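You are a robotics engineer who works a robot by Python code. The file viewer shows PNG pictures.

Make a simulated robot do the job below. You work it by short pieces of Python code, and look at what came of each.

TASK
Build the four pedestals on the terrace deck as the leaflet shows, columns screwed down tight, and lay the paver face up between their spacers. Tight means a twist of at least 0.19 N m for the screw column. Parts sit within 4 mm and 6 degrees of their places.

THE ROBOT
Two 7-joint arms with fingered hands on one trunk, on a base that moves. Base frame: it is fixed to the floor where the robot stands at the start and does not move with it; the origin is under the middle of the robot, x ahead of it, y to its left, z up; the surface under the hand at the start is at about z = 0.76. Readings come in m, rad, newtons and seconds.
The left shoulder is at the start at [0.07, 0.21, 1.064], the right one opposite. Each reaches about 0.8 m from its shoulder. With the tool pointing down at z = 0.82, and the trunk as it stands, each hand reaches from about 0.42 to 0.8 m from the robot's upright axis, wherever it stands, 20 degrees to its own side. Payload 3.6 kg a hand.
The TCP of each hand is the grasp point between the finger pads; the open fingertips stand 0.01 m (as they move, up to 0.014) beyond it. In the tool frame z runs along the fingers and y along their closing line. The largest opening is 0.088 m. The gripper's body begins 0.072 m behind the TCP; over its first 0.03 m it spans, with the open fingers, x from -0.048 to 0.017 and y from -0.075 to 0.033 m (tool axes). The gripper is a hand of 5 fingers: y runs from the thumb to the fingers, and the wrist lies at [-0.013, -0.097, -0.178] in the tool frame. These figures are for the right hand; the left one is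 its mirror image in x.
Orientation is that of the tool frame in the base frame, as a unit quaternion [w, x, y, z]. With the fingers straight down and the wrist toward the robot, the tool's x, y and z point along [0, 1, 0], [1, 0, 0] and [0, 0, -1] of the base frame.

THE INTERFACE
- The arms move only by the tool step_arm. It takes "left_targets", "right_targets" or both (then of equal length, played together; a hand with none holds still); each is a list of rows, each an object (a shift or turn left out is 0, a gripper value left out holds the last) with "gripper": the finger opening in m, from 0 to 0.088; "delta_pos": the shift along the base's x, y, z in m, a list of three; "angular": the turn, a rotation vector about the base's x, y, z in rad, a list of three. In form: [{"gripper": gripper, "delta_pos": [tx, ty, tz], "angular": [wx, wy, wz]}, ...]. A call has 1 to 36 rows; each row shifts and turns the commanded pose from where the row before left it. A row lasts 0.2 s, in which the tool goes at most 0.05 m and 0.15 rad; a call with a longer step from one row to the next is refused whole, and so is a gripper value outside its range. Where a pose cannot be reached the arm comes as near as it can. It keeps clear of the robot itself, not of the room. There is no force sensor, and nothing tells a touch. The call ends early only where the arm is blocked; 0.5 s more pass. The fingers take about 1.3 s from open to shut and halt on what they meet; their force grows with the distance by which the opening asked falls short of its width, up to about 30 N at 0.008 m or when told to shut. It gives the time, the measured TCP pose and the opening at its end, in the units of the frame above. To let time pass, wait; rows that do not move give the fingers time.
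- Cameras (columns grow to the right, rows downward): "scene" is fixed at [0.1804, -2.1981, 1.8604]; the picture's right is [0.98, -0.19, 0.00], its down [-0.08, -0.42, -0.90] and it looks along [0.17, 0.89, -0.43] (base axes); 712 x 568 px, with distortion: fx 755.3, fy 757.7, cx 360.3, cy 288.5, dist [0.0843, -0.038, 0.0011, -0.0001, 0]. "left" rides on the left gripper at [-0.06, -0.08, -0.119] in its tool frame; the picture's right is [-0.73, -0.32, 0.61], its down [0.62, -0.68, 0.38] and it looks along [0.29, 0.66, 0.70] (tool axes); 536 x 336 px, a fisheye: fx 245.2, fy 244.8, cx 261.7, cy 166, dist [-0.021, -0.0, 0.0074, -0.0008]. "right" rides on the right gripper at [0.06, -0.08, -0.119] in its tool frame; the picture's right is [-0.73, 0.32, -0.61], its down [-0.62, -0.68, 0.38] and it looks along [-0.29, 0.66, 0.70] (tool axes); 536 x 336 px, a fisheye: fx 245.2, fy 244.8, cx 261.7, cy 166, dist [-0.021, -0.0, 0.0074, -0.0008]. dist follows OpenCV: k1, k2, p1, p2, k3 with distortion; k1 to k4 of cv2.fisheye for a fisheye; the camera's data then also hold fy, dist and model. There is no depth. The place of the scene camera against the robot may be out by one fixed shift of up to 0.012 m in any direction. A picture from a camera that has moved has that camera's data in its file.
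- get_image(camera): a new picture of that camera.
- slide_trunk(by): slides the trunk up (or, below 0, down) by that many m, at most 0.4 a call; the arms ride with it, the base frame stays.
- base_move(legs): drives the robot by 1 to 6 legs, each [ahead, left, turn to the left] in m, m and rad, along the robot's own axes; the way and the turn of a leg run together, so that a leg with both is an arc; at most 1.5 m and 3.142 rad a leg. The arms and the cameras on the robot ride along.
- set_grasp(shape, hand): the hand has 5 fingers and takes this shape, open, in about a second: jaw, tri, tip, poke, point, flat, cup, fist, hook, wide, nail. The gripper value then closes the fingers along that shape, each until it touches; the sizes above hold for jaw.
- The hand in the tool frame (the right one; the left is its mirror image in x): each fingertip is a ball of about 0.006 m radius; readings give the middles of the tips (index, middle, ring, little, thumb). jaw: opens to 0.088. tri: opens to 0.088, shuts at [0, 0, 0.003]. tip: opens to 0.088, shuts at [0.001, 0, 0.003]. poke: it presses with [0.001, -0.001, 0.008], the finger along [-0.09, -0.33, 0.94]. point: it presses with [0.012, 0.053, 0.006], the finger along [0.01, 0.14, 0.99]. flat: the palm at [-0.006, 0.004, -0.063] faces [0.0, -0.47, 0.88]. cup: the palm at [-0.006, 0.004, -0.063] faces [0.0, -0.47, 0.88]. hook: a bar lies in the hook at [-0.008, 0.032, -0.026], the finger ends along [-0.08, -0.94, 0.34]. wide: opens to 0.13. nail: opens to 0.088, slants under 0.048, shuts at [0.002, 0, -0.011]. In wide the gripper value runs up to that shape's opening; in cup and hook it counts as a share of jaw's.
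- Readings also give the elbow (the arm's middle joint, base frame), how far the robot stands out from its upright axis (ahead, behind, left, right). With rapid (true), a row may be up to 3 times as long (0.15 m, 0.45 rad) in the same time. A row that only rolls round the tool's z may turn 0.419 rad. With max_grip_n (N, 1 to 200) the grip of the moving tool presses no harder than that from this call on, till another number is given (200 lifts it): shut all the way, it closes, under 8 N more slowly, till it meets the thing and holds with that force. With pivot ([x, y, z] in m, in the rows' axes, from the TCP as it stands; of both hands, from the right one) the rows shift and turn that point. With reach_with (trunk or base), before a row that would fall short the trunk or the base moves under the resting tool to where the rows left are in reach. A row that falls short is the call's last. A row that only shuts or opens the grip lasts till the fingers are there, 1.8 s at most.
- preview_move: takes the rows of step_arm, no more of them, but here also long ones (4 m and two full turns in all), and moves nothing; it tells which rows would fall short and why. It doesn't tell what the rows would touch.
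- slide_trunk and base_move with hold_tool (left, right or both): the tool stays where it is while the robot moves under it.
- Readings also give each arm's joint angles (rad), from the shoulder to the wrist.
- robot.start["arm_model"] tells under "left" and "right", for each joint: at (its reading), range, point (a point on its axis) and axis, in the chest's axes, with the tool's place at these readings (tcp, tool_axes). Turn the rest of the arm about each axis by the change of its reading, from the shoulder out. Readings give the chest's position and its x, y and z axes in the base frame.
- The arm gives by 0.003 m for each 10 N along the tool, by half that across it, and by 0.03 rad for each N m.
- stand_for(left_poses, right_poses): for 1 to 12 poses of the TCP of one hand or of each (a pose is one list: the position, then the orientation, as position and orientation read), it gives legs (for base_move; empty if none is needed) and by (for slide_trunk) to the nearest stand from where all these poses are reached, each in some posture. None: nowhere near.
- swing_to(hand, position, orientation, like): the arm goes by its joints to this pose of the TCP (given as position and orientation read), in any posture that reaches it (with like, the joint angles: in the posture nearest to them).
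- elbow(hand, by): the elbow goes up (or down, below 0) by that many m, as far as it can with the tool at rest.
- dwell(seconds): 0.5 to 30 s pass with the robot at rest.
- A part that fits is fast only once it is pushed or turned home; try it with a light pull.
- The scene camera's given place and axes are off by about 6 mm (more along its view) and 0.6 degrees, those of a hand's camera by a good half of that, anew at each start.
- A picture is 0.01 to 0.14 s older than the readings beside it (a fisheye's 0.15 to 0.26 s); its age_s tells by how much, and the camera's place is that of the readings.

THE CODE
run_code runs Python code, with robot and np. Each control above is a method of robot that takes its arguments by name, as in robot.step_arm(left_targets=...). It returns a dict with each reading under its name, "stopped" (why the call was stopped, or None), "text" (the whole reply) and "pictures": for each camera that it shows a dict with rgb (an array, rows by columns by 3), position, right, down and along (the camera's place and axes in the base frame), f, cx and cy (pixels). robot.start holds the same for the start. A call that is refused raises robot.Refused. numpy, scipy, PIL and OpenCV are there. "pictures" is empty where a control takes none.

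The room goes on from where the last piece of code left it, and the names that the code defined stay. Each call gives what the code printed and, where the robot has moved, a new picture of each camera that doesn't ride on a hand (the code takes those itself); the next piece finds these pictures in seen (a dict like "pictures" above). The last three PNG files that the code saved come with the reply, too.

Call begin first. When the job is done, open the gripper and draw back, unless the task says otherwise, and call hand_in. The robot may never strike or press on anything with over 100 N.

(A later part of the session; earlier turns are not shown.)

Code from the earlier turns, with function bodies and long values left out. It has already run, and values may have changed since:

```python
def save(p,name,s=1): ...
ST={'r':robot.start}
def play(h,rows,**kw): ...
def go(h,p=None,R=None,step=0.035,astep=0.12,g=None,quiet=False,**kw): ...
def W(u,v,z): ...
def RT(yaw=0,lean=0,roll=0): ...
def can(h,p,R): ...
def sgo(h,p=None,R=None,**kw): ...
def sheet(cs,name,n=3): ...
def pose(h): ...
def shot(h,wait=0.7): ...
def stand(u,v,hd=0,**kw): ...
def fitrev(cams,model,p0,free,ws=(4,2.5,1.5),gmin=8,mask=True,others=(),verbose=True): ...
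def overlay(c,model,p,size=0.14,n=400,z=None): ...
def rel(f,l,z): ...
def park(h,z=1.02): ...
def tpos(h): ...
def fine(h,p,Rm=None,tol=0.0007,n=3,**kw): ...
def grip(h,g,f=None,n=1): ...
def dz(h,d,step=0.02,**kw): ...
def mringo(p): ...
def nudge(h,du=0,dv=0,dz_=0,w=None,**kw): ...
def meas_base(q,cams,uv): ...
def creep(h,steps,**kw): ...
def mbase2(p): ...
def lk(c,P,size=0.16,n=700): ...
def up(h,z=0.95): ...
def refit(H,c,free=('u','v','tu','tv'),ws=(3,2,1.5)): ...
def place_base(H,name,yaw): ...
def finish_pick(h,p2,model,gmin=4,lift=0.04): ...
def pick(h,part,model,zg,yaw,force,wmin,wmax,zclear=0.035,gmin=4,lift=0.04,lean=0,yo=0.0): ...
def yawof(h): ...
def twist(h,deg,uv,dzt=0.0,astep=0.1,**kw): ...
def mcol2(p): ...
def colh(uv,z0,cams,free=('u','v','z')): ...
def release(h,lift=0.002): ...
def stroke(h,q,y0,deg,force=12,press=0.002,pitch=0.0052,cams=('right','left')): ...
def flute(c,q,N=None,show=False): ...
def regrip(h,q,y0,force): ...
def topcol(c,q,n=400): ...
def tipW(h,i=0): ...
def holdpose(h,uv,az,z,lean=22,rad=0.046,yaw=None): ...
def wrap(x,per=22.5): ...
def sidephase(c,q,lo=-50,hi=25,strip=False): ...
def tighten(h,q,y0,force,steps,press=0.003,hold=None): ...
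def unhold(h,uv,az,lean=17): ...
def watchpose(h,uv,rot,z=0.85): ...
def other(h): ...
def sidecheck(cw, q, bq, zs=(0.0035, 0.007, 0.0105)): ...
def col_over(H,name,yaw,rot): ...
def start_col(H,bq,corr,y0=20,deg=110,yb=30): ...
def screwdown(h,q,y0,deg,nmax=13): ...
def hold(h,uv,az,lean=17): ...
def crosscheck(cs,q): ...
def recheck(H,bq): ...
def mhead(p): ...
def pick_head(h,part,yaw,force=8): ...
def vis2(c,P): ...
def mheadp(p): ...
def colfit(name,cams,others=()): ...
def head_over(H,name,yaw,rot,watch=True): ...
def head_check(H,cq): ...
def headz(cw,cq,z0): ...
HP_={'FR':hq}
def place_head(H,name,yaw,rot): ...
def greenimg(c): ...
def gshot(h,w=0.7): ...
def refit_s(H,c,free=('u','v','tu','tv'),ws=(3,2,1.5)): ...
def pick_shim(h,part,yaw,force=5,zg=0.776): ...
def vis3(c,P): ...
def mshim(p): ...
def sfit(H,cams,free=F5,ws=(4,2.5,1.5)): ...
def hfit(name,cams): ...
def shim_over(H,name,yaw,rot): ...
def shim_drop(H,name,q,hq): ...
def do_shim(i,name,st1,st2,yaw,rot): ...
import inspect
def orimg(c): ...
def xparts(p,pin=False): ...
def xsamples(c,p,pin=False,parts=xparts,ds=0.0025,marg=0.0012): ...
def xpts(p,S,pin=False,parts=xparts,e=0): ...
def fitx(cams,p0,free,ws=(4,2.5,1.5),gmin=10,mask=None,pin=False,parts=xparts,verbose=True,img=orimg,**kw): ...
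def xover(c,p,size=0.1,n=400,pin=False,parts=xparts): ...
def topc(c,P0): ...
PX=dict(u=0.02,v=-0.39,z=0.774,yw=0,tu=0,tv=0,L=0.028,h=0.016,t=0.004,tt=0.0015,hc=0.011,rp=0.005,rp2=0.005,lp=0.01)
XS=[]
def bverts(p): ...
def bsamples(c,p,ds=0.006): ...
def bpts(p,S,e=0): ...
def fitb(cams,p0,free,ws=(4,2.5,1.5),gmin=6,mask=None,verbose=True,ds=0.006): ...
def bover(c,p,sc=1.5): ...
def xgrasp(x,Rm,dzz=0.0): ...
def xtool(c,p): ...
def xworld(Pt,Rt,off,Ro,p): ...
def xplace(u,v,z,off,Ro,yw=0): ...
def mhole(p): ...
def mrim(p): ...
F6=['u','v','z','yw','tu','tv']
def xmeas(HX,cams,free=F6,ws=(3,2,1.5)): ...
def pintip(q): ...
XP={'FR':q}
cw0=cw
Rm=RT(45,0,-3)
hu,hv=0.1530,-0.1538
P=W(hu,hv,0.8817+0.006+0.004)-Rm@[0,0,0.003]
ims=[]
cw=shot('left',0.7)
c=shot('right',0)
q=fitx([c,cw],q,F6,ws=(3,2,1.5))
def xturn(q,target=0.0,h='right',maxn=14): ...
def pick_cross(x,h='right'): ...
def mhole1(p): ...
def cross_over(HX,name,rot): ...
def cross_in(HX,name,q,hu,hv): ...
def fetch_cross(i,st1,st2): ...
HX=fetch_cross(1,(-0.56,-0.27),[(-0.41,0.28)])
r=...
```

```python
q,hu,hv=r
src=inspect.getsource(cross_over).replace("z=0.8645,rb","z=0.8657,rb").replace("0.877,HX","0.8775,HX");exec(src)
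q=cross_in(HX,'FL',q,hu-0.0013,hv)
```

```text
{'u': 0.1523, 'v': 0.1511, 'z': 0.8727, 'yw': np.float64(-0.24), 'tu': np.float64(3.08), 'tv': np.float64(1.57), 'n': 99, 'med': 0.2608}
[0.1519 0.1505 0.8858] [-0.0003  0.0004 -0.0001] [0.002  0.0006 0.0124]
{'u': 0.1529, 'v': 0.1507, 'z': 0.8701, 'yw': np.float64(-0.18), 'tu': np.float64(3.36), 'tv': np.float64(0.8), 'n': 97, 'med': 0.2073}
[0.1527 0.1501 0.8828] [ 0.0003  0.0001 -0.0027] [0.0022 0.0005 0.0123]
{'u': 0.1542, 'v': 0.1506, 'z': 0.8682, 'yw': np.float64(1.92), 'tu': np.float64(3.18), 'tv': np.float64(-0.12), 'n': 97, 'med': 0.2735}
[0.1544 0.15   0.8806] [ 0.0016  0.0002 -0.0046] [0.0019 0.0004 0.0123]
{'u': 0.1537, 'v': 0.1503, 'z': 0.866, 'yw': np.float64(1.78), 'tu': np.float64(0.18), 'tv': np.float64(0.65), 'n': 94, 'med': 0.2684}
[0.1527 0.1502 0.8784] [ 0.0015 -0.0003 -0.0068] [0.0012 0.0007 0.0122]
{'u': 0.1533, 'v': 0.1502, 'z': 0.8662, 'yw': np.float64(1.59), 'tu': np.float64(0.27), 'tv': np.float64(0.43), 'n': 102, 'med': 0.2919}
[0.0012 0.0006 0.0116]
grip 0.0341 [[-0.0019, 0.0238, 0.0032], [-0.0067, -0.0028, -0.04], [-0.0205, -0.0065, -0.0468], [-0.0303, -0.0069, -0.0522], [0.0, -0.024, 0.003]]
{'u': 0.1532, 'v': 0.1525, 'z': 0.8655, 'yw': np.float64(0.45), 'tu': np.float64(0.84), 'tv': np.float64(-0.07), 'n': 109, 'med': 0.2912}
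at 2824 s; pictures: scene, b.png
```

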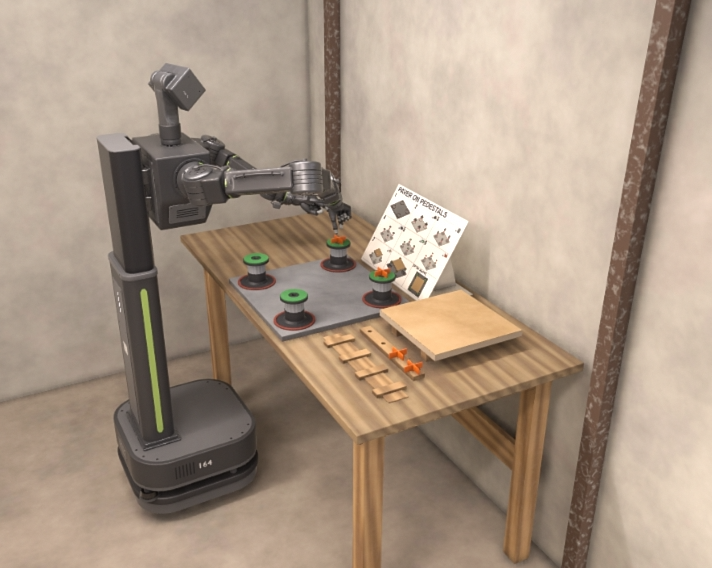

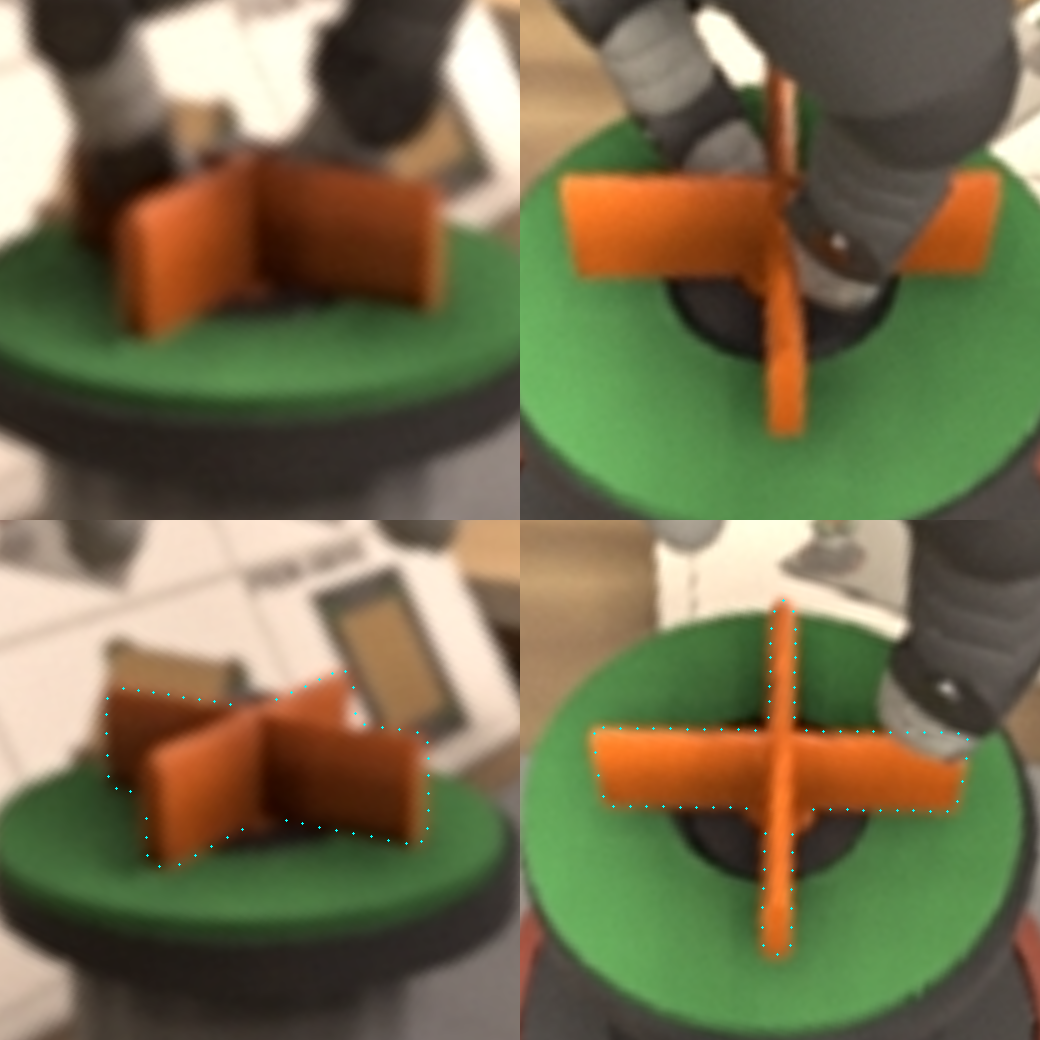

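```python
HX=fetch_cross(2,(-0.56,-0.35),[(-0.69,0.28)])
if HX: r=cross_over(HX,'NL',-10)
```

```text
left at [0.357  0.6376 1.0204] err mm [-1.3  1.4 -0.4] deg [0.  0.6 0. ] grip 0.0808 t 2829.5
right at [0.5874 0.1246 0.9814] err mm [-1.7  0.2 -1.4] deg [-0.2  0.1  0. ] grip 0.0347 t 2830.7
base [-0.563 -0.344 -0.448]
right at [ 0.6544 -0.4308  0.8598] err mm [-1.   1.1 -2.2] deg [-0.1  0.1 -0. ] grip 0.0347 t 2836.3
grip 0.032 [[0.0003, 0.0207, 0.0034], [-0.0072, -0.0028, -0.0394], [-0.0211, -0.0058, -0.046], [-0.03, -0.0077, -0.0514], [-0.0002, -0.022, 0.0018]]
fine right [ 0.0187 -0.4699  0.8114] [ 0.  -0.1  0.3] [-0.    0.05  0.01]
{'u': 0.0184, 'v': -0.4703, 'yw': np.float64(-0.25), 'n': 61, 'med': 0.1661}
fine right [ 0.018  -0.4699  0.7871] [0.4 0.1 1.1] [-0.06  0.06 -0.09]
grip 0.005 [[0.001, 0.0086, 0.0031], [-0.0067, -0.0023, -0.0449], [-0.0204, -0.0051, -0.0512], [-0.0315, -0.0054, -0.0568], [-0.0004, -0.0125, 0.0019]]
{'u': 0.0173, 'v': -0.4709, 'yw': np.float64(1.75), 'tu': np.float64(-0.09), 'tv': np.float64(-0.11), 'n': 52, 'med': 0.1281}
{'u': 0.0157, 'v': -0.4725, 'z': 0.8088, 'yw': np.float64(1.11), 'tu': np.float64(0.91), 'tv': np.float64(1.34), 'n': 53, 'med': 0.2439}
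in hand [ 0.0027 -0.0029  0.0116]
right at [ 0.6131 -0.4723  0.9709] err mm [-1.5  0.3 -0.9] deg [-0.2  0.1  0. ] grip 0.005 t 2856.1
base [-0.692  0.297 -0.849]
right at [0.3079 0.1166 0.9369] err mm [-0.8 -1.4  0.1] deg [-0.   0.1 -0.1] grip 0.0048 t 2861.0
left at [0.3016 0.3019 0.9812] err mm [-1.7  1.7 -1.2] deg [-0.  -0.2 -0. ] grip 0.0808 t 2865.1
left at [0.2988 0.3033 0.885 ] err mm [1.  0.3 0. ] deg [0.2 0.2 0.2] grip 0.0808 t 2866.5
{'u': -0.1516, 'v': 0.1527, 'n': 231, 'med': 0.5238}
{'u': -0.1516, 'v': 0.1524, 'n': 62, 'med': 0.117}
{'u': -0.1495, 'v': 0.1535, 'yw': np.float64(0.18), 'tu': np.float64(-2.44), 'tv': np.float64(-1.51), 'n': 66, 'med': 0.2238}
right at [0.3048 0.1139 0.8991] err mm [1.8 1.  0.7] deg [0.3 0.1 0.2] grip 0.0073 t 2869.3
{'u': -0.1521, 'v': 0.1521, 'z': 0.8866, 'yw': np.float64(1.64), 'tu': np.float64(0.52), 'tv': np.float64(1.46), 'n': 109, 'med': 0.206}
[ 0.0015 -0.0014  0.0125]
right at [0.3052 0.115  0.8903] err mm [ 0.2 -0.5 -0.1] deg [-0.1 -0.2 -0.2] grip 0.0075 t 2871.1
fine right [-0.1501  0.1531  0.8902] [-0.5  0.2 -0.1] [ 0.05  0.13 -0.15]
{'u': -0.1508, 'v': 0.152, 'z': 0.8774, 'yw': np.float64(-0.09), 'tu': np.float64(-0.27), 'tv': np.float64(-0.0), 'n': 99, 'med': 0.2498}
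pin off [ 0.0008 -0.0005  0.0046]
at 2876 s; pictures: scene, a.png
```

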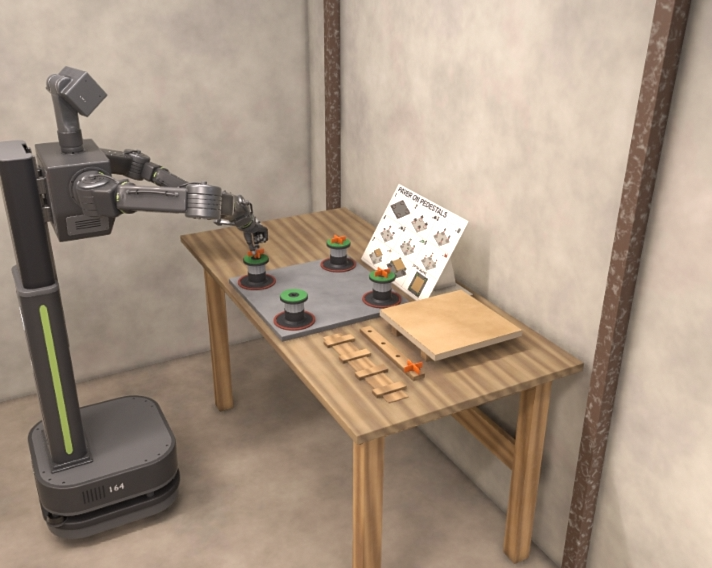

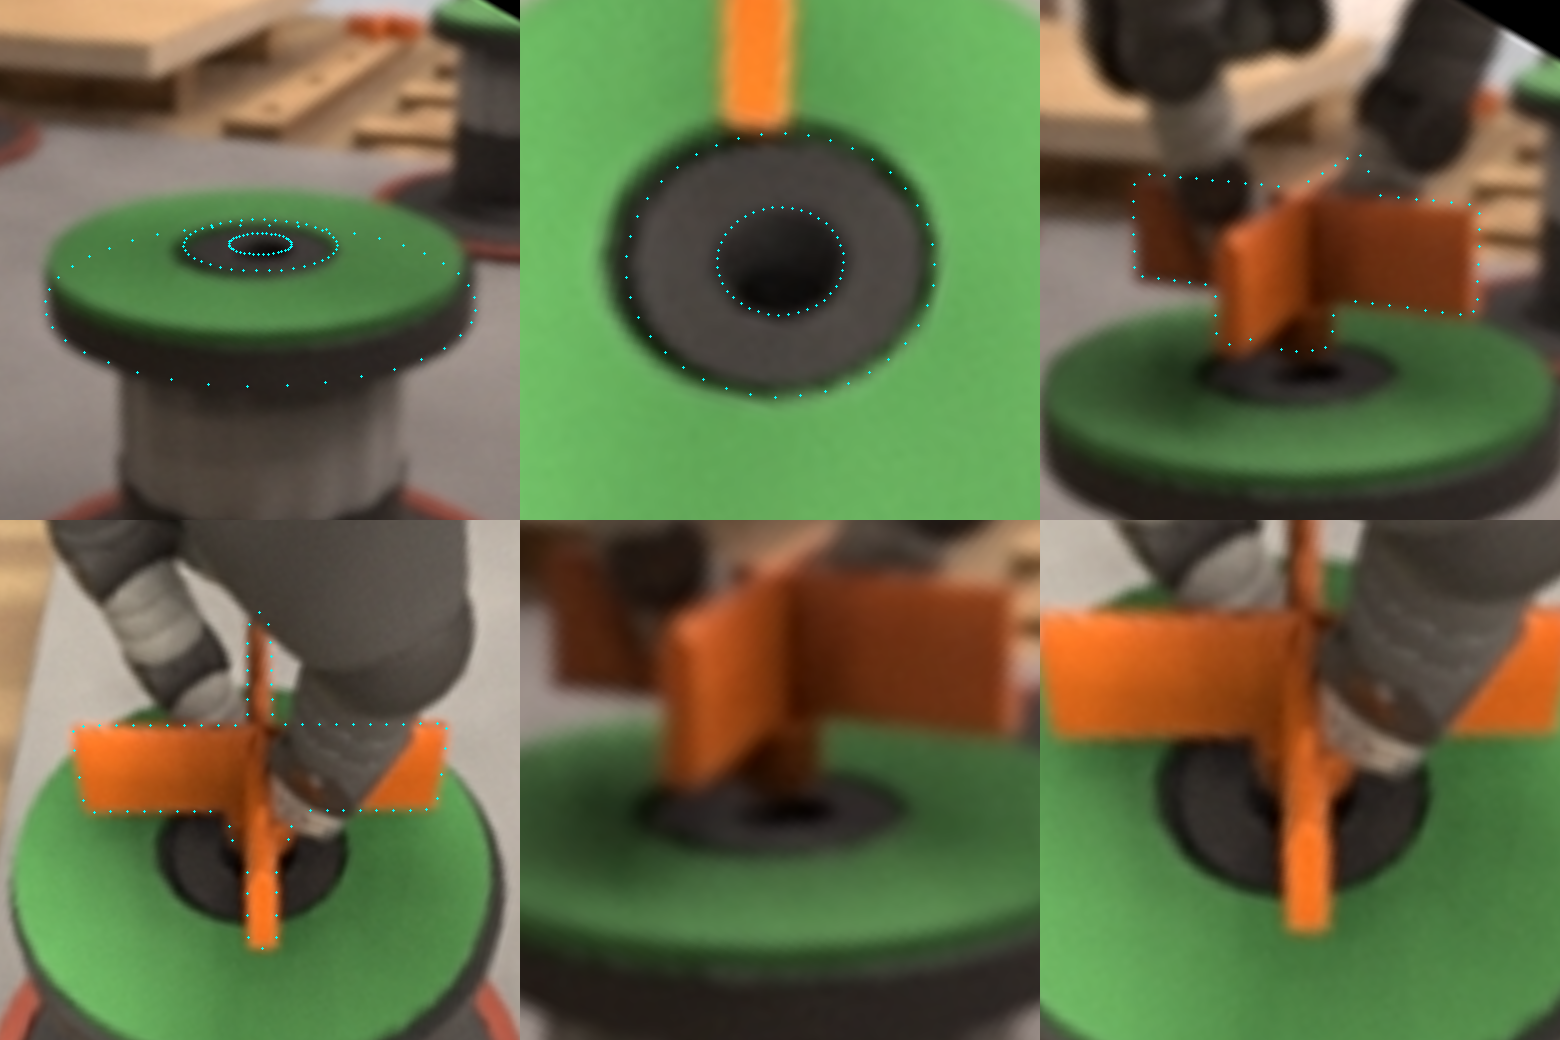

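```python
q,hu,hv=r
q=cross_in(HX,'NL',q,hu,hv)
```

```text
{'u': -0.1519, 'v': 0.1514, 'z': 0.8723, 'yw': np.float64(-2.64), 'tu': np.float64(-0.71), 'tv': np.float64(0.73), 'n': 110, 'med': 0.2439}
[-0.1511  0.1523  0.885 ] [-0.0003 -0.0012 -0.0005] [ 0.0013 -0.0015  0.0128]
{'u': -0.152, 'v': 0.1515, 'z': 0.8702, 'yw': np.float64(-3.15), 'tu': np.float64(0.29), 'tv': np.float64(1.63), 'n': 98, 'med': 0.273}
[-0.151   0.1527  0.8831] [-0.0004 -0.0013 -0.0026] [ 0.0013 -0.0015  0.013 ]
{'u': -0.1525, 'v': 0.1522, 'z': 0.8667, 'yw': np.float64(-3.01), 'tu': np.float64(0.81), 'tv': np.float64(1.54), 'n': 93, 'med': 0.298}
[-0.1512  0.153   0.8791] [-0.001  -0.0005 -0.0061] [ 0.0015 -0.0019  0.0124]
{'u': -0.152, 'v': 0.1529, 'z': 0.8662, 'yw': np.float64(-1.14), 'tu': np.float64(0.66), 'tv': np.float64(0.66), 'n': 102, 'med': 0.2423}
[ 0.0017 -0.0021  0.012 ]
grip 0.0342 [[0.0, 0.023, 0.0042], [-0.0067, -0.0036, -0.0399], [-0.0202, -0.0061, -0.0458], [-0.0295, -0.007, -0.0525], [-0.0002, -0.0238, 0.0021]]
{'u': -0.1523, 'v': 0.1525, 'z': 0.8659, 'yw': np.float64(-0.97), 'tu': np.float64(0.09), 'tv': np.float64(0.07), 'n': 125, 'med': 0.2199}
at 2887 s; pictures: scene, b.png
```

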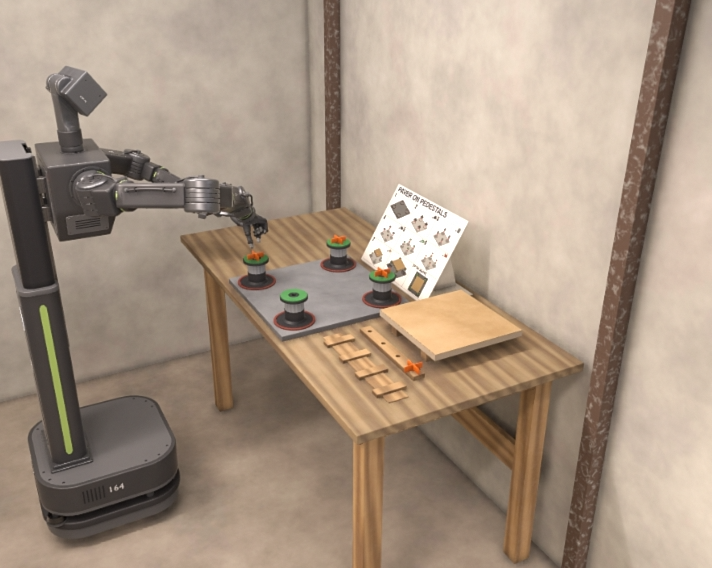

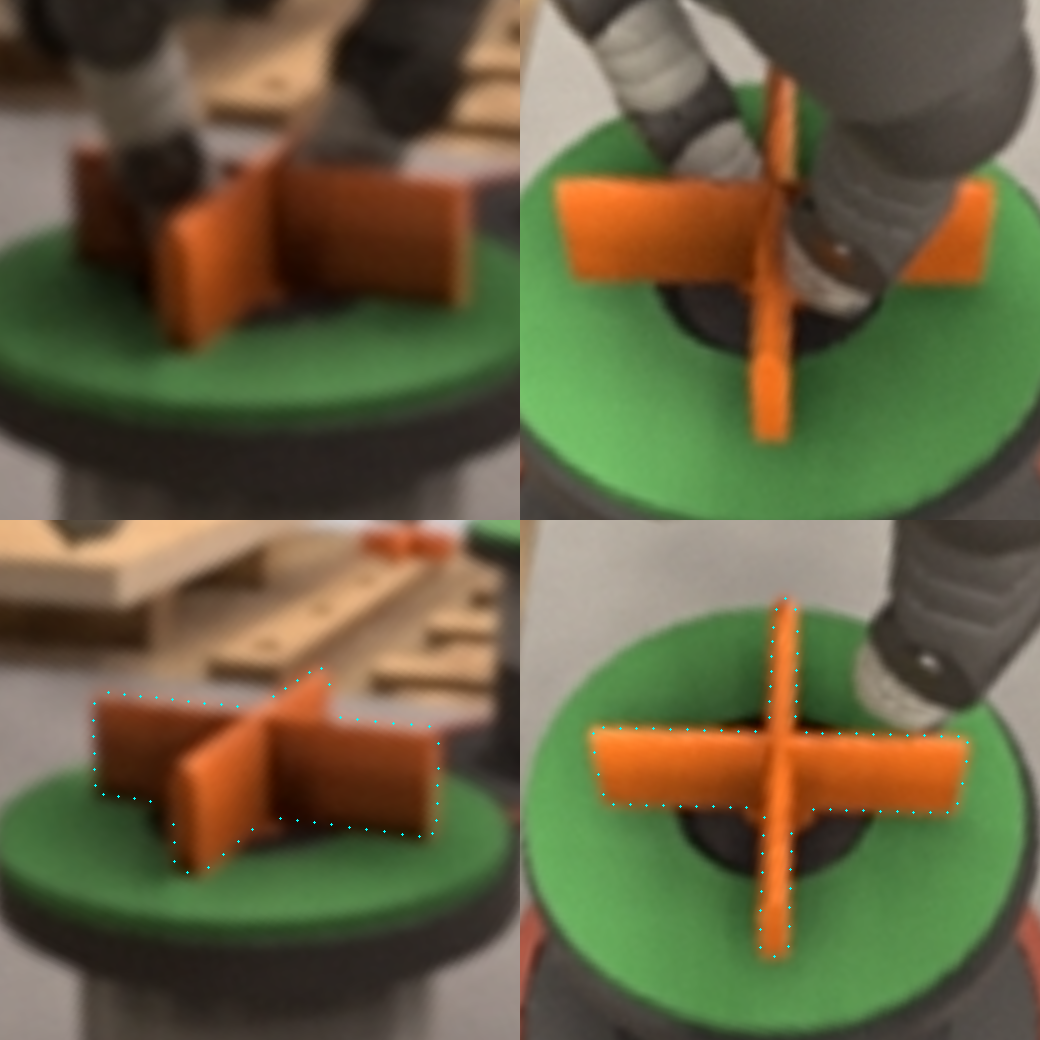

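```python
print(can('right',W(q['u'],q['v'],0.879),RT(72,0,-5)))
XP['NL']=xturn(q)
```

```text
(True, 'every row is in reach')
fine right [-0.1525  0.1525  0.879 ] [-0.1  0.2 -0. ] [-0.09  0.01  0.2 ]
{'u': -0.1515, 'v': 0.1531, 'yw': np.float64(-1.25), 'n': 78, 'med': 0.2697}
0 60.8 -1.3 -0.1518 0.1531
1 64.6 -1.23 -0.1508 0.1533
2 66.2 -1.05 -0.1522 0.1523
3 67.2 -1.26 -0.1522 0.1531
4 68.4 -1.24 -0.1518 0.153
5 69.8 0.44 -0.1513 0.1516
{'u': -0.1511, 'v': 0.1526, 'z': 0.8659, 'yw': np.float64(0.54), 'tu': np.float64(-0.17), 'tv': np.float64(0.34), 'n': 123, 'med': 0.3033}
at 2903 s; pictures: scene, a.png
```

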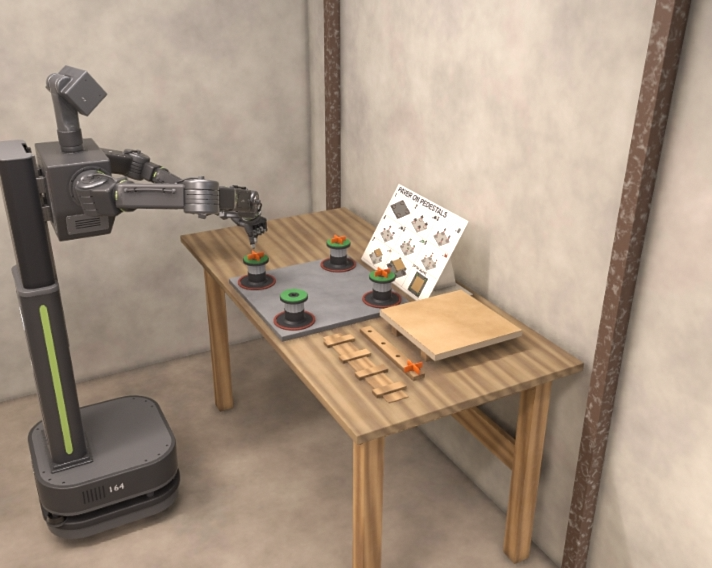

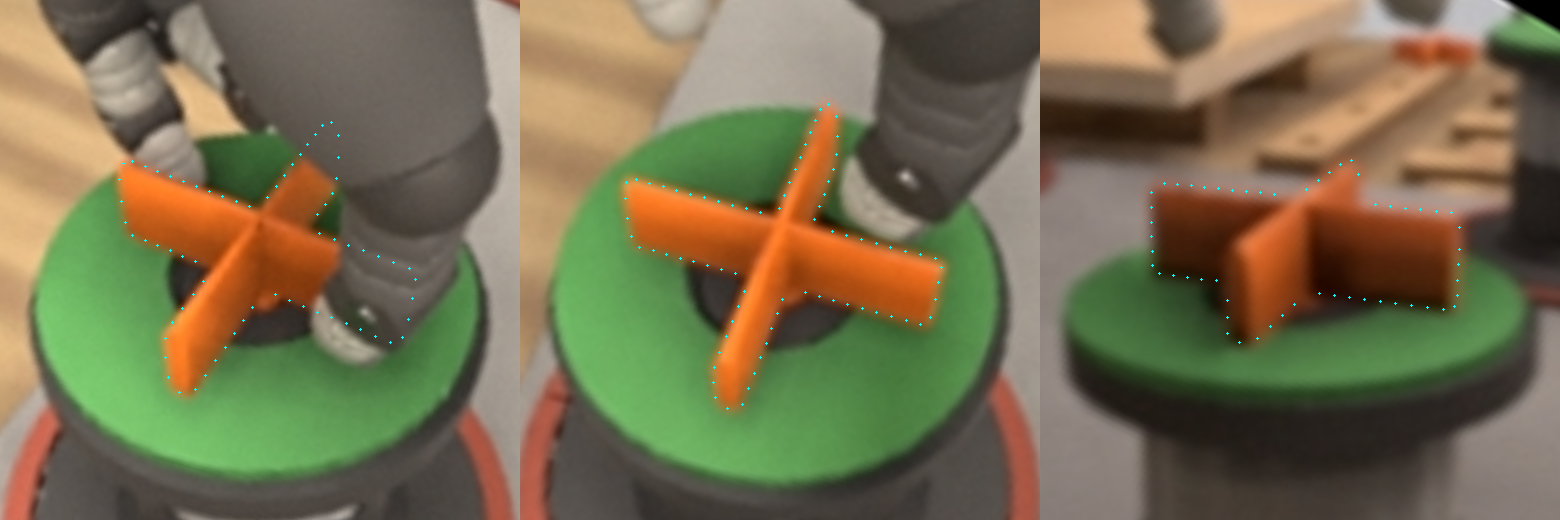

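```python
HX=fetch_cross(3,(-0.57,-0.42),[(-0.70,-0.02)])
if HX: r=cross_over(HX,'NR',-5)
```

```text
left at [0.0941 0.5678 1.0191] err mm [-0.1  0.9  0.9] deg [-0.2 -0.1 -0.3] grip 0.0808 t 2908.4
right at [0.31   0.0487 0.9798] err mm [1.1 0.4 0.2] deg [ 0.1 -0.2 -0.1] grip 0.0342 t 2909.6
base [-0.568 -0.418  0.182]
right at [ 0.6784 -0.5056  0.8574] err mm [-1.   0.2  0.3] deg [-0.3 -0.2 -0.2] grip 0.0342 t 2916.6
grip 0.0297 [[-0.0003, 0.0209, 0.0046], [-0.0067, -0.0036, -0.0399], [-0.0202, -0.0061, -0.0458], [-0.0307, -0.0069, -0.0515], [-0.0013, -0.0216, 0.002]]
fine right [ 0.0194 -0.5496  0.8102] [-0.5  0.   1.5] [-0.12 -0.02  0.26]
{'u': 0.018, 'v': -0.5503, 'yw': np.float64(-0.14), 'n': 61, 'med': 0.1268}
fine right [ 0.0186 -0.5497  0.7874] [-0.3 -0.1  0.8] [-0.05 -0.07 -0.33]
grip 0.0063 [[0.0011, 0.0081, 0.0039], [-0.0066, -0.0026, -0.0474], [-0.0208, -0.0057, -0.0522], [-0.0297, -0.0069, -0.0572], [-0.0001, -0.0111, 0.0016]]
{'u': 0.0174, 'v': -0.5504, 'yw': np.float64(5.07), 'tu': np.float64(1.58), 'tv': np.float64(0.09), 'n': 55, 'med': 0.1736}
{'u': 0.0161, 'v': -0.5482, 'z': 0.8085, 'yw': np.float64(3.14), 'tu': np.float64(1.5), 'tv': np.float64(0.14), 'n': 50, 'med': 0.1333}
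in hand [ 0.0029 -0.0014  0.0109]
right at [ 0.6279 -0.5363  0.9721] err mm [ 0.6 -2.1 -2.1] deg [-0.1 -0.   0.3] grip 0.0046 t 2937.6
base [-0.699 -0.019  0.354]
right at [ 0.3996 -0.1782  0.9353] err mm [-2.1  0.7  0.9] deg [ 0.1 -0.1 -0. ] grip 0.0046 t 2941.7
left at [0.4061 0.01   0.9813] err mm [ 1.3  1.8 -1.3] deg [-0.1 -0.1 -0. ] grip 0.0808 t 2945.9
left at [0.4079 0.0134 0.885 ] err mm [-0.5 -1.6  0. ] deg [ 0.1 -0.   0.1] grip 0.0808 t 2947.4
{'u': -0.1534, 'v': -0.1536, 'n': 261, 'med': 0.5835}
{'u': -0.1534, 'v': -0.1539, 'n': 62, 'med': 0.1906}
{'u': -0.1501, 'v': -0.1559, 'yw': np.float64(-1.91), 'tu': np.float64(1.04), 'tv': np.float64(2.06), 'n': 62, 'med': 0.1819}
right at [ 0.3956 -0.1782  0.9   ] err mm [ 0.  -0.8 -0.7] deg [ 0.1 -0.2 -0. ] grip 0.0061 t 2950.4
{'u': -0.153, 'v': -0.1532, 'z': 0.888, 'yw': np.float64(0.4), 'tu': np.float64(-0.54), 'tv': np.float64(-0.54), 'n': 109, 'med': 0.2881}
[ 0.0019 -0.0014  0.0117]
right at [ 0.3938 -0.1777  0.8895] err mm [ 1.5 -1.  -0.1] deg [-0.2  0.2  0.1] grip 0.0061 t 2952.3
fine right [-0.1519 -0.1537  0.89  ] [-0.8  0.2 -0.5] [ 0.26 -0.05  0.08]
{'u': -0.1537, 'v': -0.1543, 'z': 0.8778, 'yw': np.float64(-0.57), 'tu': np.float64(1.26), 'tv': np.float64(1.17), 'n': 105, 'med': 0.2338}
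pin off [-0.0004 -0.0007  0.005 ]
at 2957 s; pictures: scene, a.png
```

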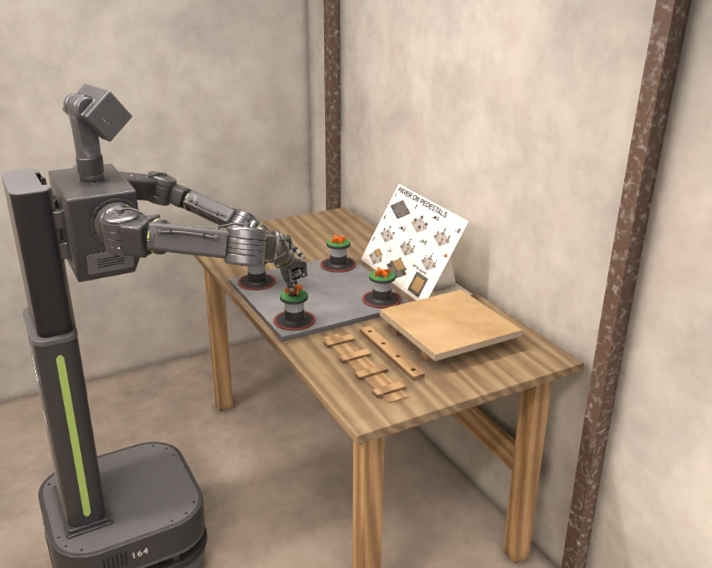

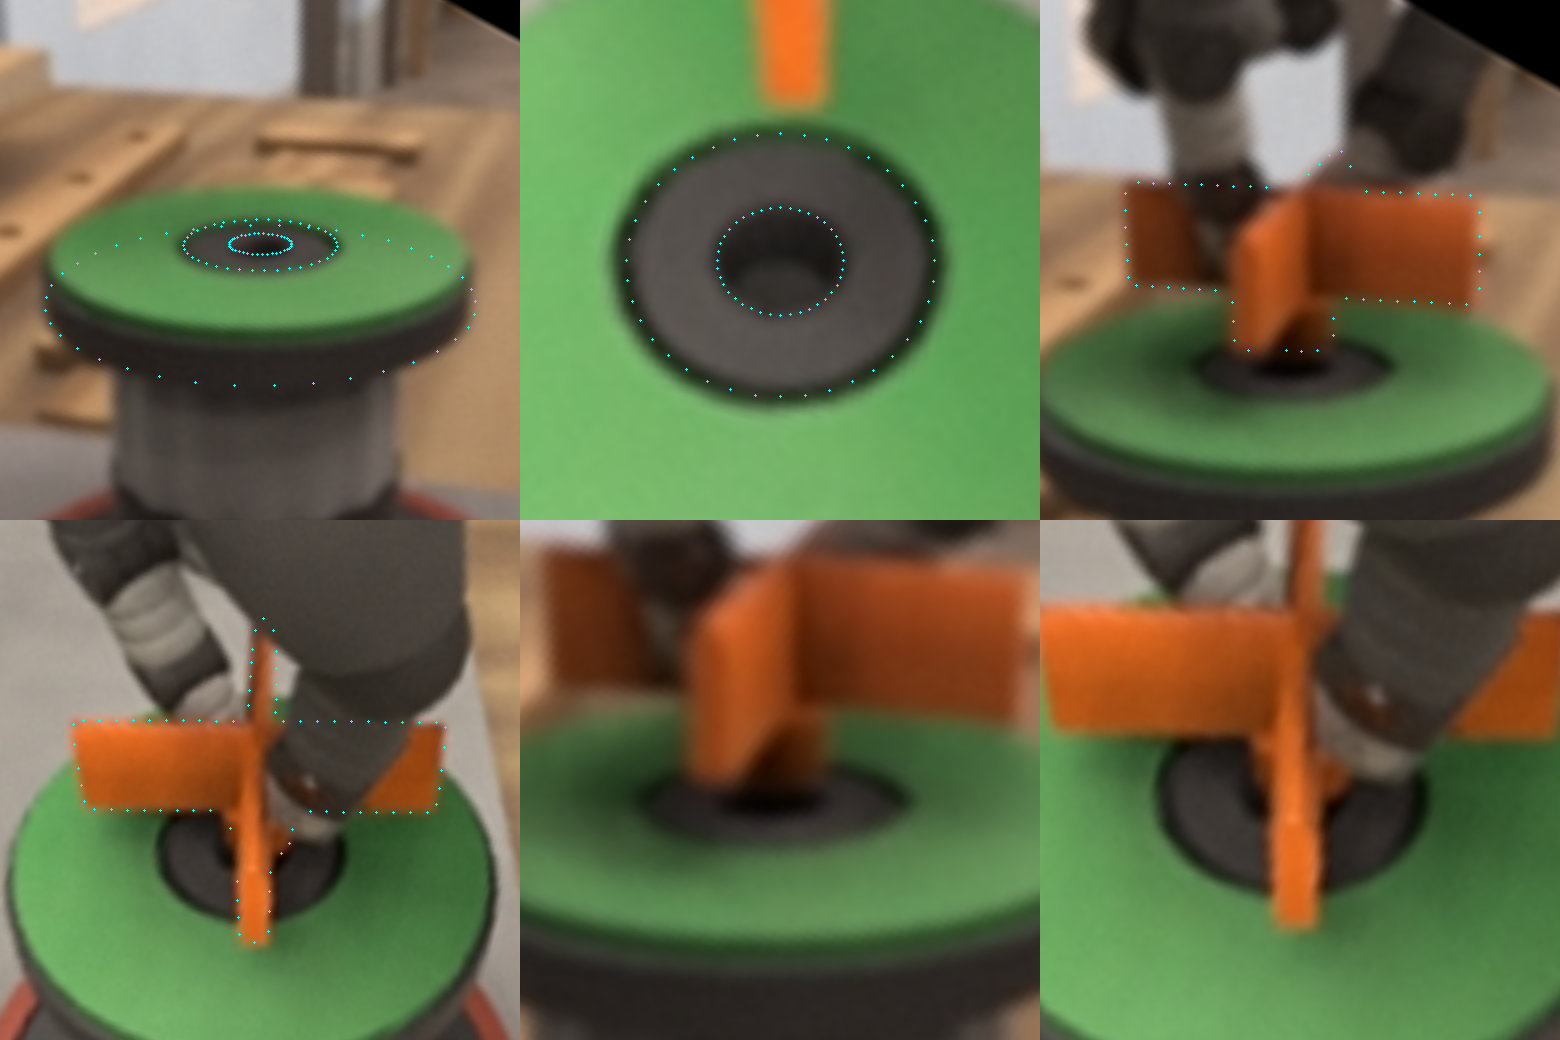

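```python
q,hu,hv=r
q=cross_in(HX,'NR',q,hu+0.0005,hv)
```

```text
{'u': -0.1537, 'v': -0.1545, 'z': 0.8748, 'yw': np.float64(-0.43), 'tu': np.float64(0.37), 'tv': np.float64(4.2), 'n': 108, 'med': 0.237}
[-0.153  -0.1529  0.8863] [-0.0008 -0.0014  0.002 ] [ 0.0011 -0.0017  0.0113]
{'u': -0.154, 'v': -0.1548, 'z': 0.8741, 'yw': np.float64(0.91), 'tu': np.float64(0.12), 'tv': np.float64(6.48), 'n': 106, 'med': 0.3216}
[-0.1531 -0.1537  0.8835] [-0.0011 -0.002   0.0013] [ 0.001  -0.0018  0.0096]
stuck
at 2961 s; pictures: scene, b.png
```

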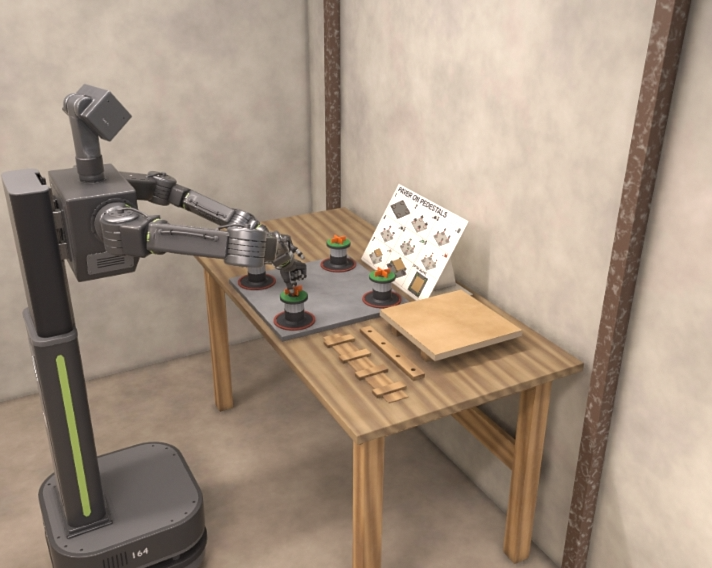

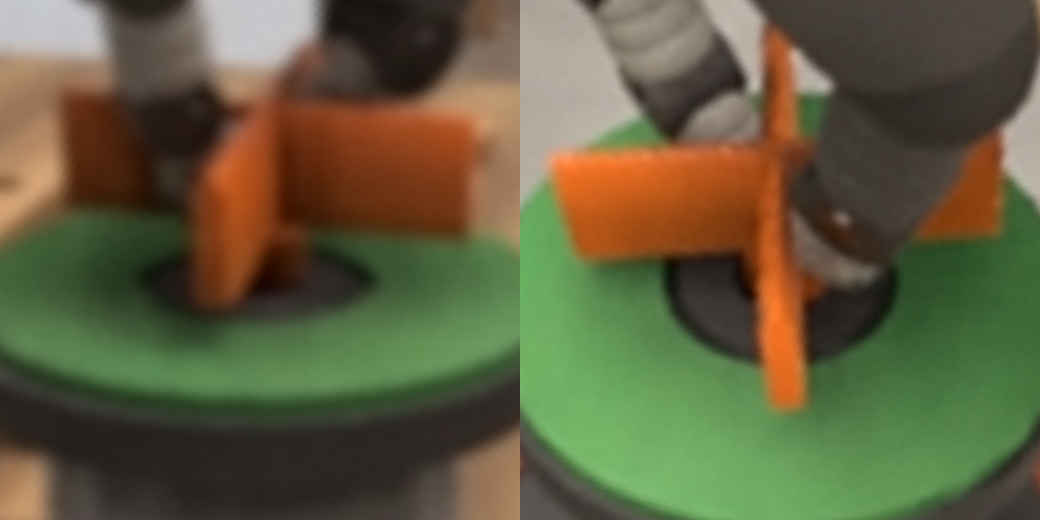

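```python
dz('right',0.006,0.002)
cw=shot('left');c=shot('right',0);HX['off'],HX['Ro']=xtool(c,dict(q0 if False else xmeas(HX,[c,cw],ws=(5,4,3,2,1.5))));print(HX['off'])
hq=fitrev([c,cw],mrim,dict(u=hu,v=hv,z=0.8657,rb=0.0149,rh=0.0061),['u','v'],mask=vis2,ws=(3,2,1.5),gmin=6)
hu,hv=-0.1530,-0.1536
P,Rm=xplace(hu,hv,0.8775,HX['off'],HX['Ro'],-0.3);go('right',P,Rm,step=0.002,astep=0.02);fine('right',P,Rm)
cw=shot('left');c=shot('right',0);q=xmeas(HX,[c,cw]);print('pin off',pintip(q)-[hu,hv,0.8657]);HX['off'],HX['Ro']=xtool(c,q);print(HX['off'])
sheet([lk(cw,(hu,hv,0.868),0.06,700),lk(c,(hu,hv,0.868),0.06,700)],'a.png',2)
```

```text
{'u': -0.1539, 'v': -0.1538, 'z': 0.8772, 'yw': np.float64(-1.48), 'tu': np.float64(0.25), 'tv': np.float64(2.89), 'n': 104, 'med': 0.2049}
[ 0.0016 -0.0018  0.0109]
{'u': -0.1537, 'v': -0.1529, 'n': 230, 'med': 0.4935}
right at [ 0.3959 -0.1777  0.8894] err mm [-0.1 -0.8 -0.8] deg [-0.1 -0.1 -0.3] grip 0.0066 t 2963.7
fine right [-0.1522 -0.1527  0.8889] [ 0.3 -0.4 -0.3] [-0.07 -0.27 -0.14]
{'u': -0.1523, 'v': -0.1529, 'z': 0.8775, 'yw': np.float64(0.75), 'tu': np.float64(0.09), 'tv': np.float64(-0.05), 'n': 107, 'med': 0.2161}
pin off [0.0007 0.0007 0.0035]
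[ 0.0012 -0.0013  0.0115]
at 2969 s; pictures: scene, a.png
```

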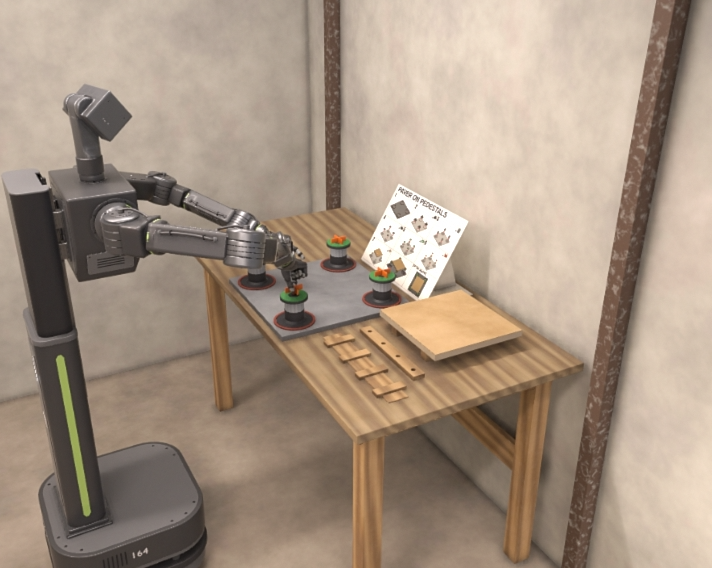

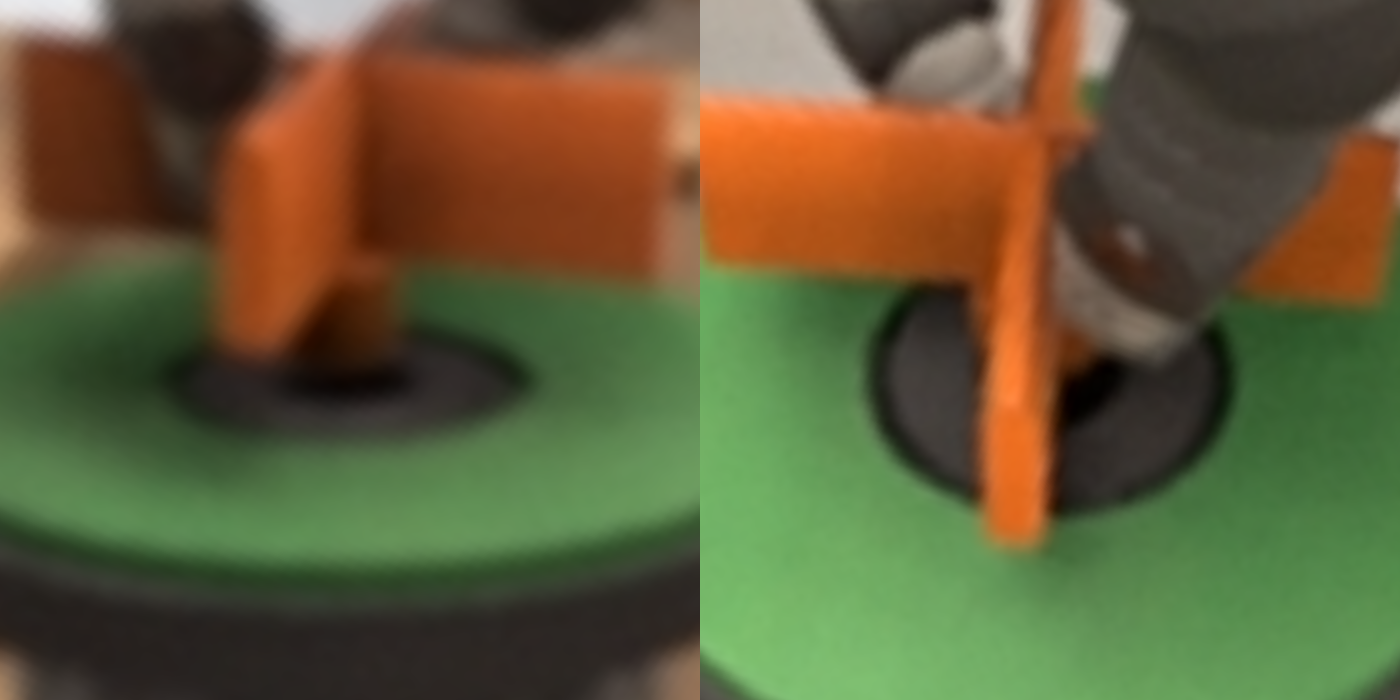

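```python
for i in range(8):
    e=pintip(q)-[hu,hv,0.8657]
    if e[2]<-0.002:break
    d=-0.0012 if (np.hypot(e[0],e[1])<0.0006 or e[2]>0.002) else 0.0
    if e[2]<0.002 and np.hypot(e[0],e[1])<0.0006:d=-0.002
    nudge('right',-0.6*e[0],-0.6*e[1],d)
    cw=shot('left');c=shot('right',0);q=xmeas(HX,[c,cw]);print('pin off',pintip(q)-[hu,hv,0.8657],xtool(c,q)[0])
    if max(abs(q['tu']),abs(q['tv']))*573>4.5:break
sheet([lk(cw,(hu,hv,0.868),0.06,700),lk(c,(hu,hv,0.868),0.06,700)],'a.png',2)
```

```text
{'u': -0.1537, 'v': -0.153, 'z': 0.8763, 'yw': np.float64(0.45), 'tu': np.float64(-0.7), 'tv': np.float64(0.45), 'n': 108, 'med': 0.2414}
pin off [-0.0006  0.0006  0.0023] [ 0.001  -0.0014  0.0112]
{'u': -0.1524, 'v': -0.1533, 'z': 0.8759, 'yw': np.float64(0.48), 'tu': np.float64(-1.36), 'tv': np.float64(0.56), 'n': 111, 'med': 0.1953}
pin off [0.0008 0.0002 0.0019] [ 0.0011 -0.0015  0.0109]
{'u': -0.1532, 'v': -0.1543, 'z': 0.875, 'yw': np.float64(0.52), 'tu': np.float64(-0.79), 'tv': np.float64(1.06), 'n': 112, 'med': 0.2551}
pin off [-0.0001 -0.0009  0.001 ] [ 0.0009 -0.0015  0.011 ]
{'u': -0.1527, 'v': -0.1537, 'z': 0.8754, 'yw': np.float64(0.36), 'tu': np.float64(-1.14), 'tv': np.float64(0.48), 'n': 107, 'med': 0.2525}
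pin off [ 0.0005 -0.0001  0.0014] [ 0.001  -0.0015  0.0111]
{'u': -0.1524, 'v': -0.153, 'z': 0.8736, 'yw': np.float64(3.67), 'tu': np.float64(-1.7), 'tv': np.float64(0.22), 'n': 113, 'med': 0.2767}
pin off [ 0.0008  0.0006 -0.0004] [ 0.0005 -0.0016  0.0114]
{'u': -0.1534, 'v': -0.1529, 'z': 0.8742, 'yw': np.float64(2.12), 'tu': np.float64(-1.74), 'tv': np.float64(0.68), 'n': 114, 'med': 0.3162}
pin off [-0.0002  0.0006  0.0002] [ 0.0008 -0.0015  0.011 ]
{'u': -0.1528, 'v': -0.1544, 'z': 0.8719, 'yw': np.float64(2.15), 'tu': np.float64(-0.93), 'tv': np.float64(0.99), 'n': 112, 'med': 0.3371}
pin off [ 0.0003 -0.0009 -0.0021] [ 0.0007 -0.0014  0.0114]
at 2977 s; pictures: scene, a.png
```

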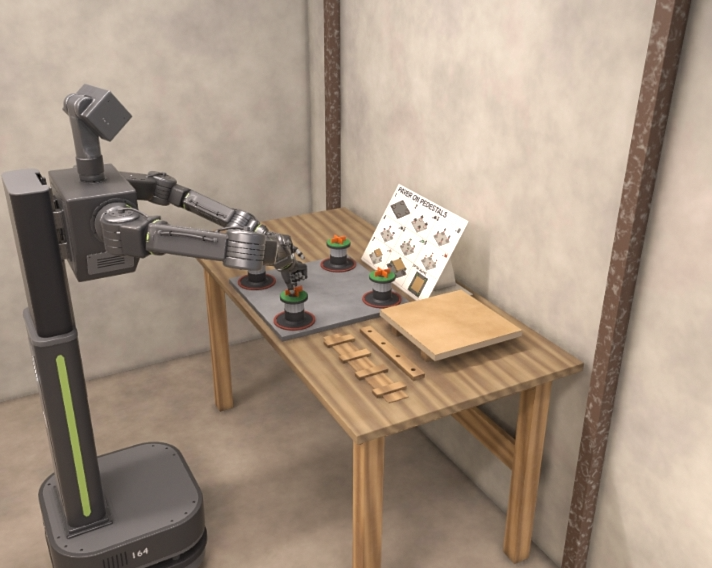

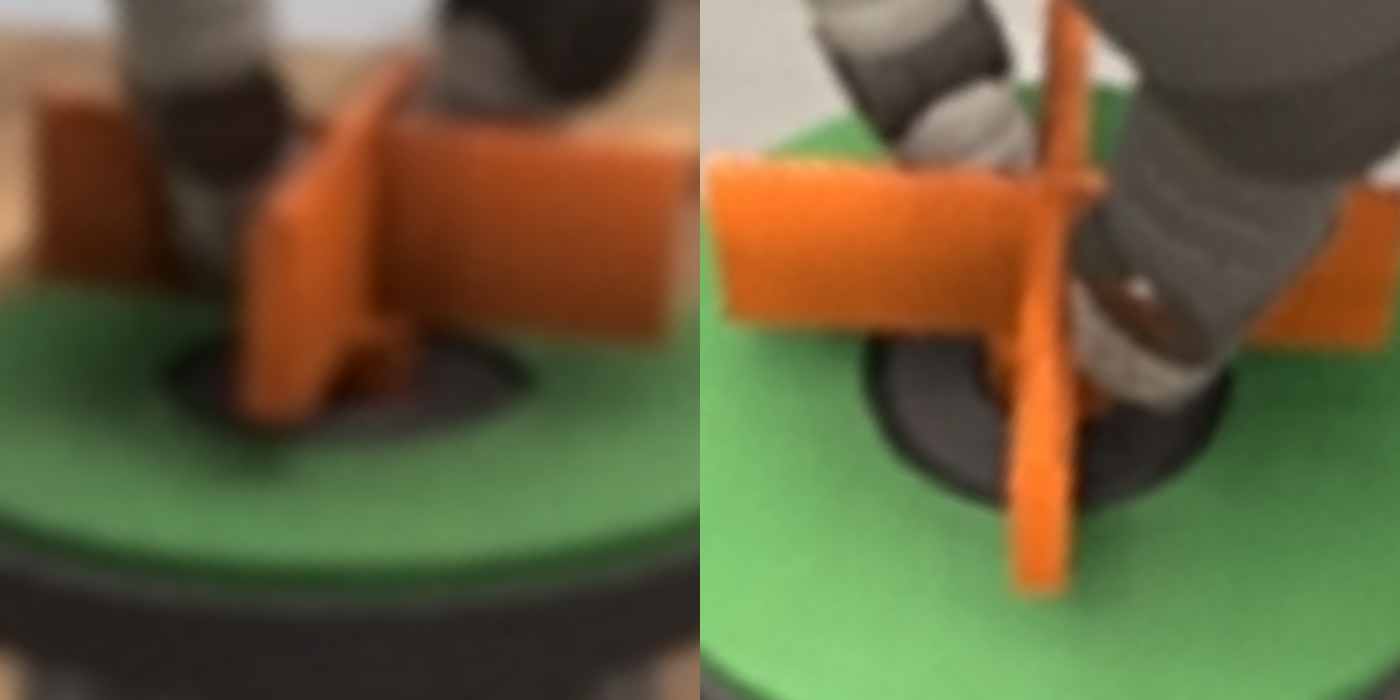

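```python
HX['off'],HX['Ro']=xtool(c,q)
q=cross_in(HX,'NR',q,hu,hv)
if q and abs(np.degrees(q['yw']*10))>0.9: XP['NR']=xturn(q)
```

```text
{'u': -0.1533, 'v': -0.1533, 'z': 0.8669, 'yw': np.float64(-0.68), 'tu': np.float64(-0.83), 'tv': np.float64(1.53), 'n': 99, 'med': 0.3324}
[-0.1533 -0.1527  0.8783] [-0.0002  0.0001 -0.0059] [ 0.0008 -0.0015  0.0111]
{'u': -0.1542, 'v': -0.1521, 'z': 0.8658, 'yw': np.float64(-0.43), 'tu': np.float64(1.72), 'tv': np.float64(1.24), 'n': 97, 'med': 0.3602}
[-0.1539 -0.1519  0.8768] [-0.0015  0.0013 -0.007 ] [ 0.001  -0.0014  0.011 ]
{'u': -0.1543, 'v': -0.1525, 'z': 0.8659, 'yw': np.float64(-0.21), 'tu': np.float64(1.86), 'tv': np.float64(1.29), 'n': 91, 'med': 0.2678}
[ 0.0015 -0.0009  0.0105]
grip 0.031 [[-0.0006, 0.0234, 0.0042], [-0.0074, -0.0037, -0.0402], [-0.0206, -0.0062, -0.0456], [-0.0301, -0.007, -0.0514], [-0.0011, -0.0219, 0.0025]]
{'u': -0.1529, 'v': -0.1523, 'z': 0.8668, 'yw': np.float64(-1.72), 'tu': np.float64(-0.27), 'tv': np.float64(-0.71), 'n': 113, 'med': 0.2845}
fine right [-0.1526 -0.1523  0.8787] [-0.5  0.   0.3] [-0.06  0.06 -0.07]
{'u': -0.1536, 'v': -0.1528, 'yw': np.float64(-2.36), 'n': 87, 'med': 0.3227}
0 61.0 -1.89 -0.1535 -0.1529
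1 64.9 -2.27 -0.1542 -0.153
2 66.3 -1.93 -0.1534 -0.1523
3 67.4 -1.68 -0.1537 -0.1528
4 68.8 -0.52 -0.1538 -0.1526
5 69.7 0.09 -0.1544 -0.1529
{'u': -0.1533, 'v': -0.1528, 'z': 0.8666, 'yw': np.float64(0.54), 'tu': np.float64(-0.08), 'tv': np.float64(0.52), 'n': 127, 'med': 0.3001}
at 3004 s; pictures: scene, b.png, a.png
```

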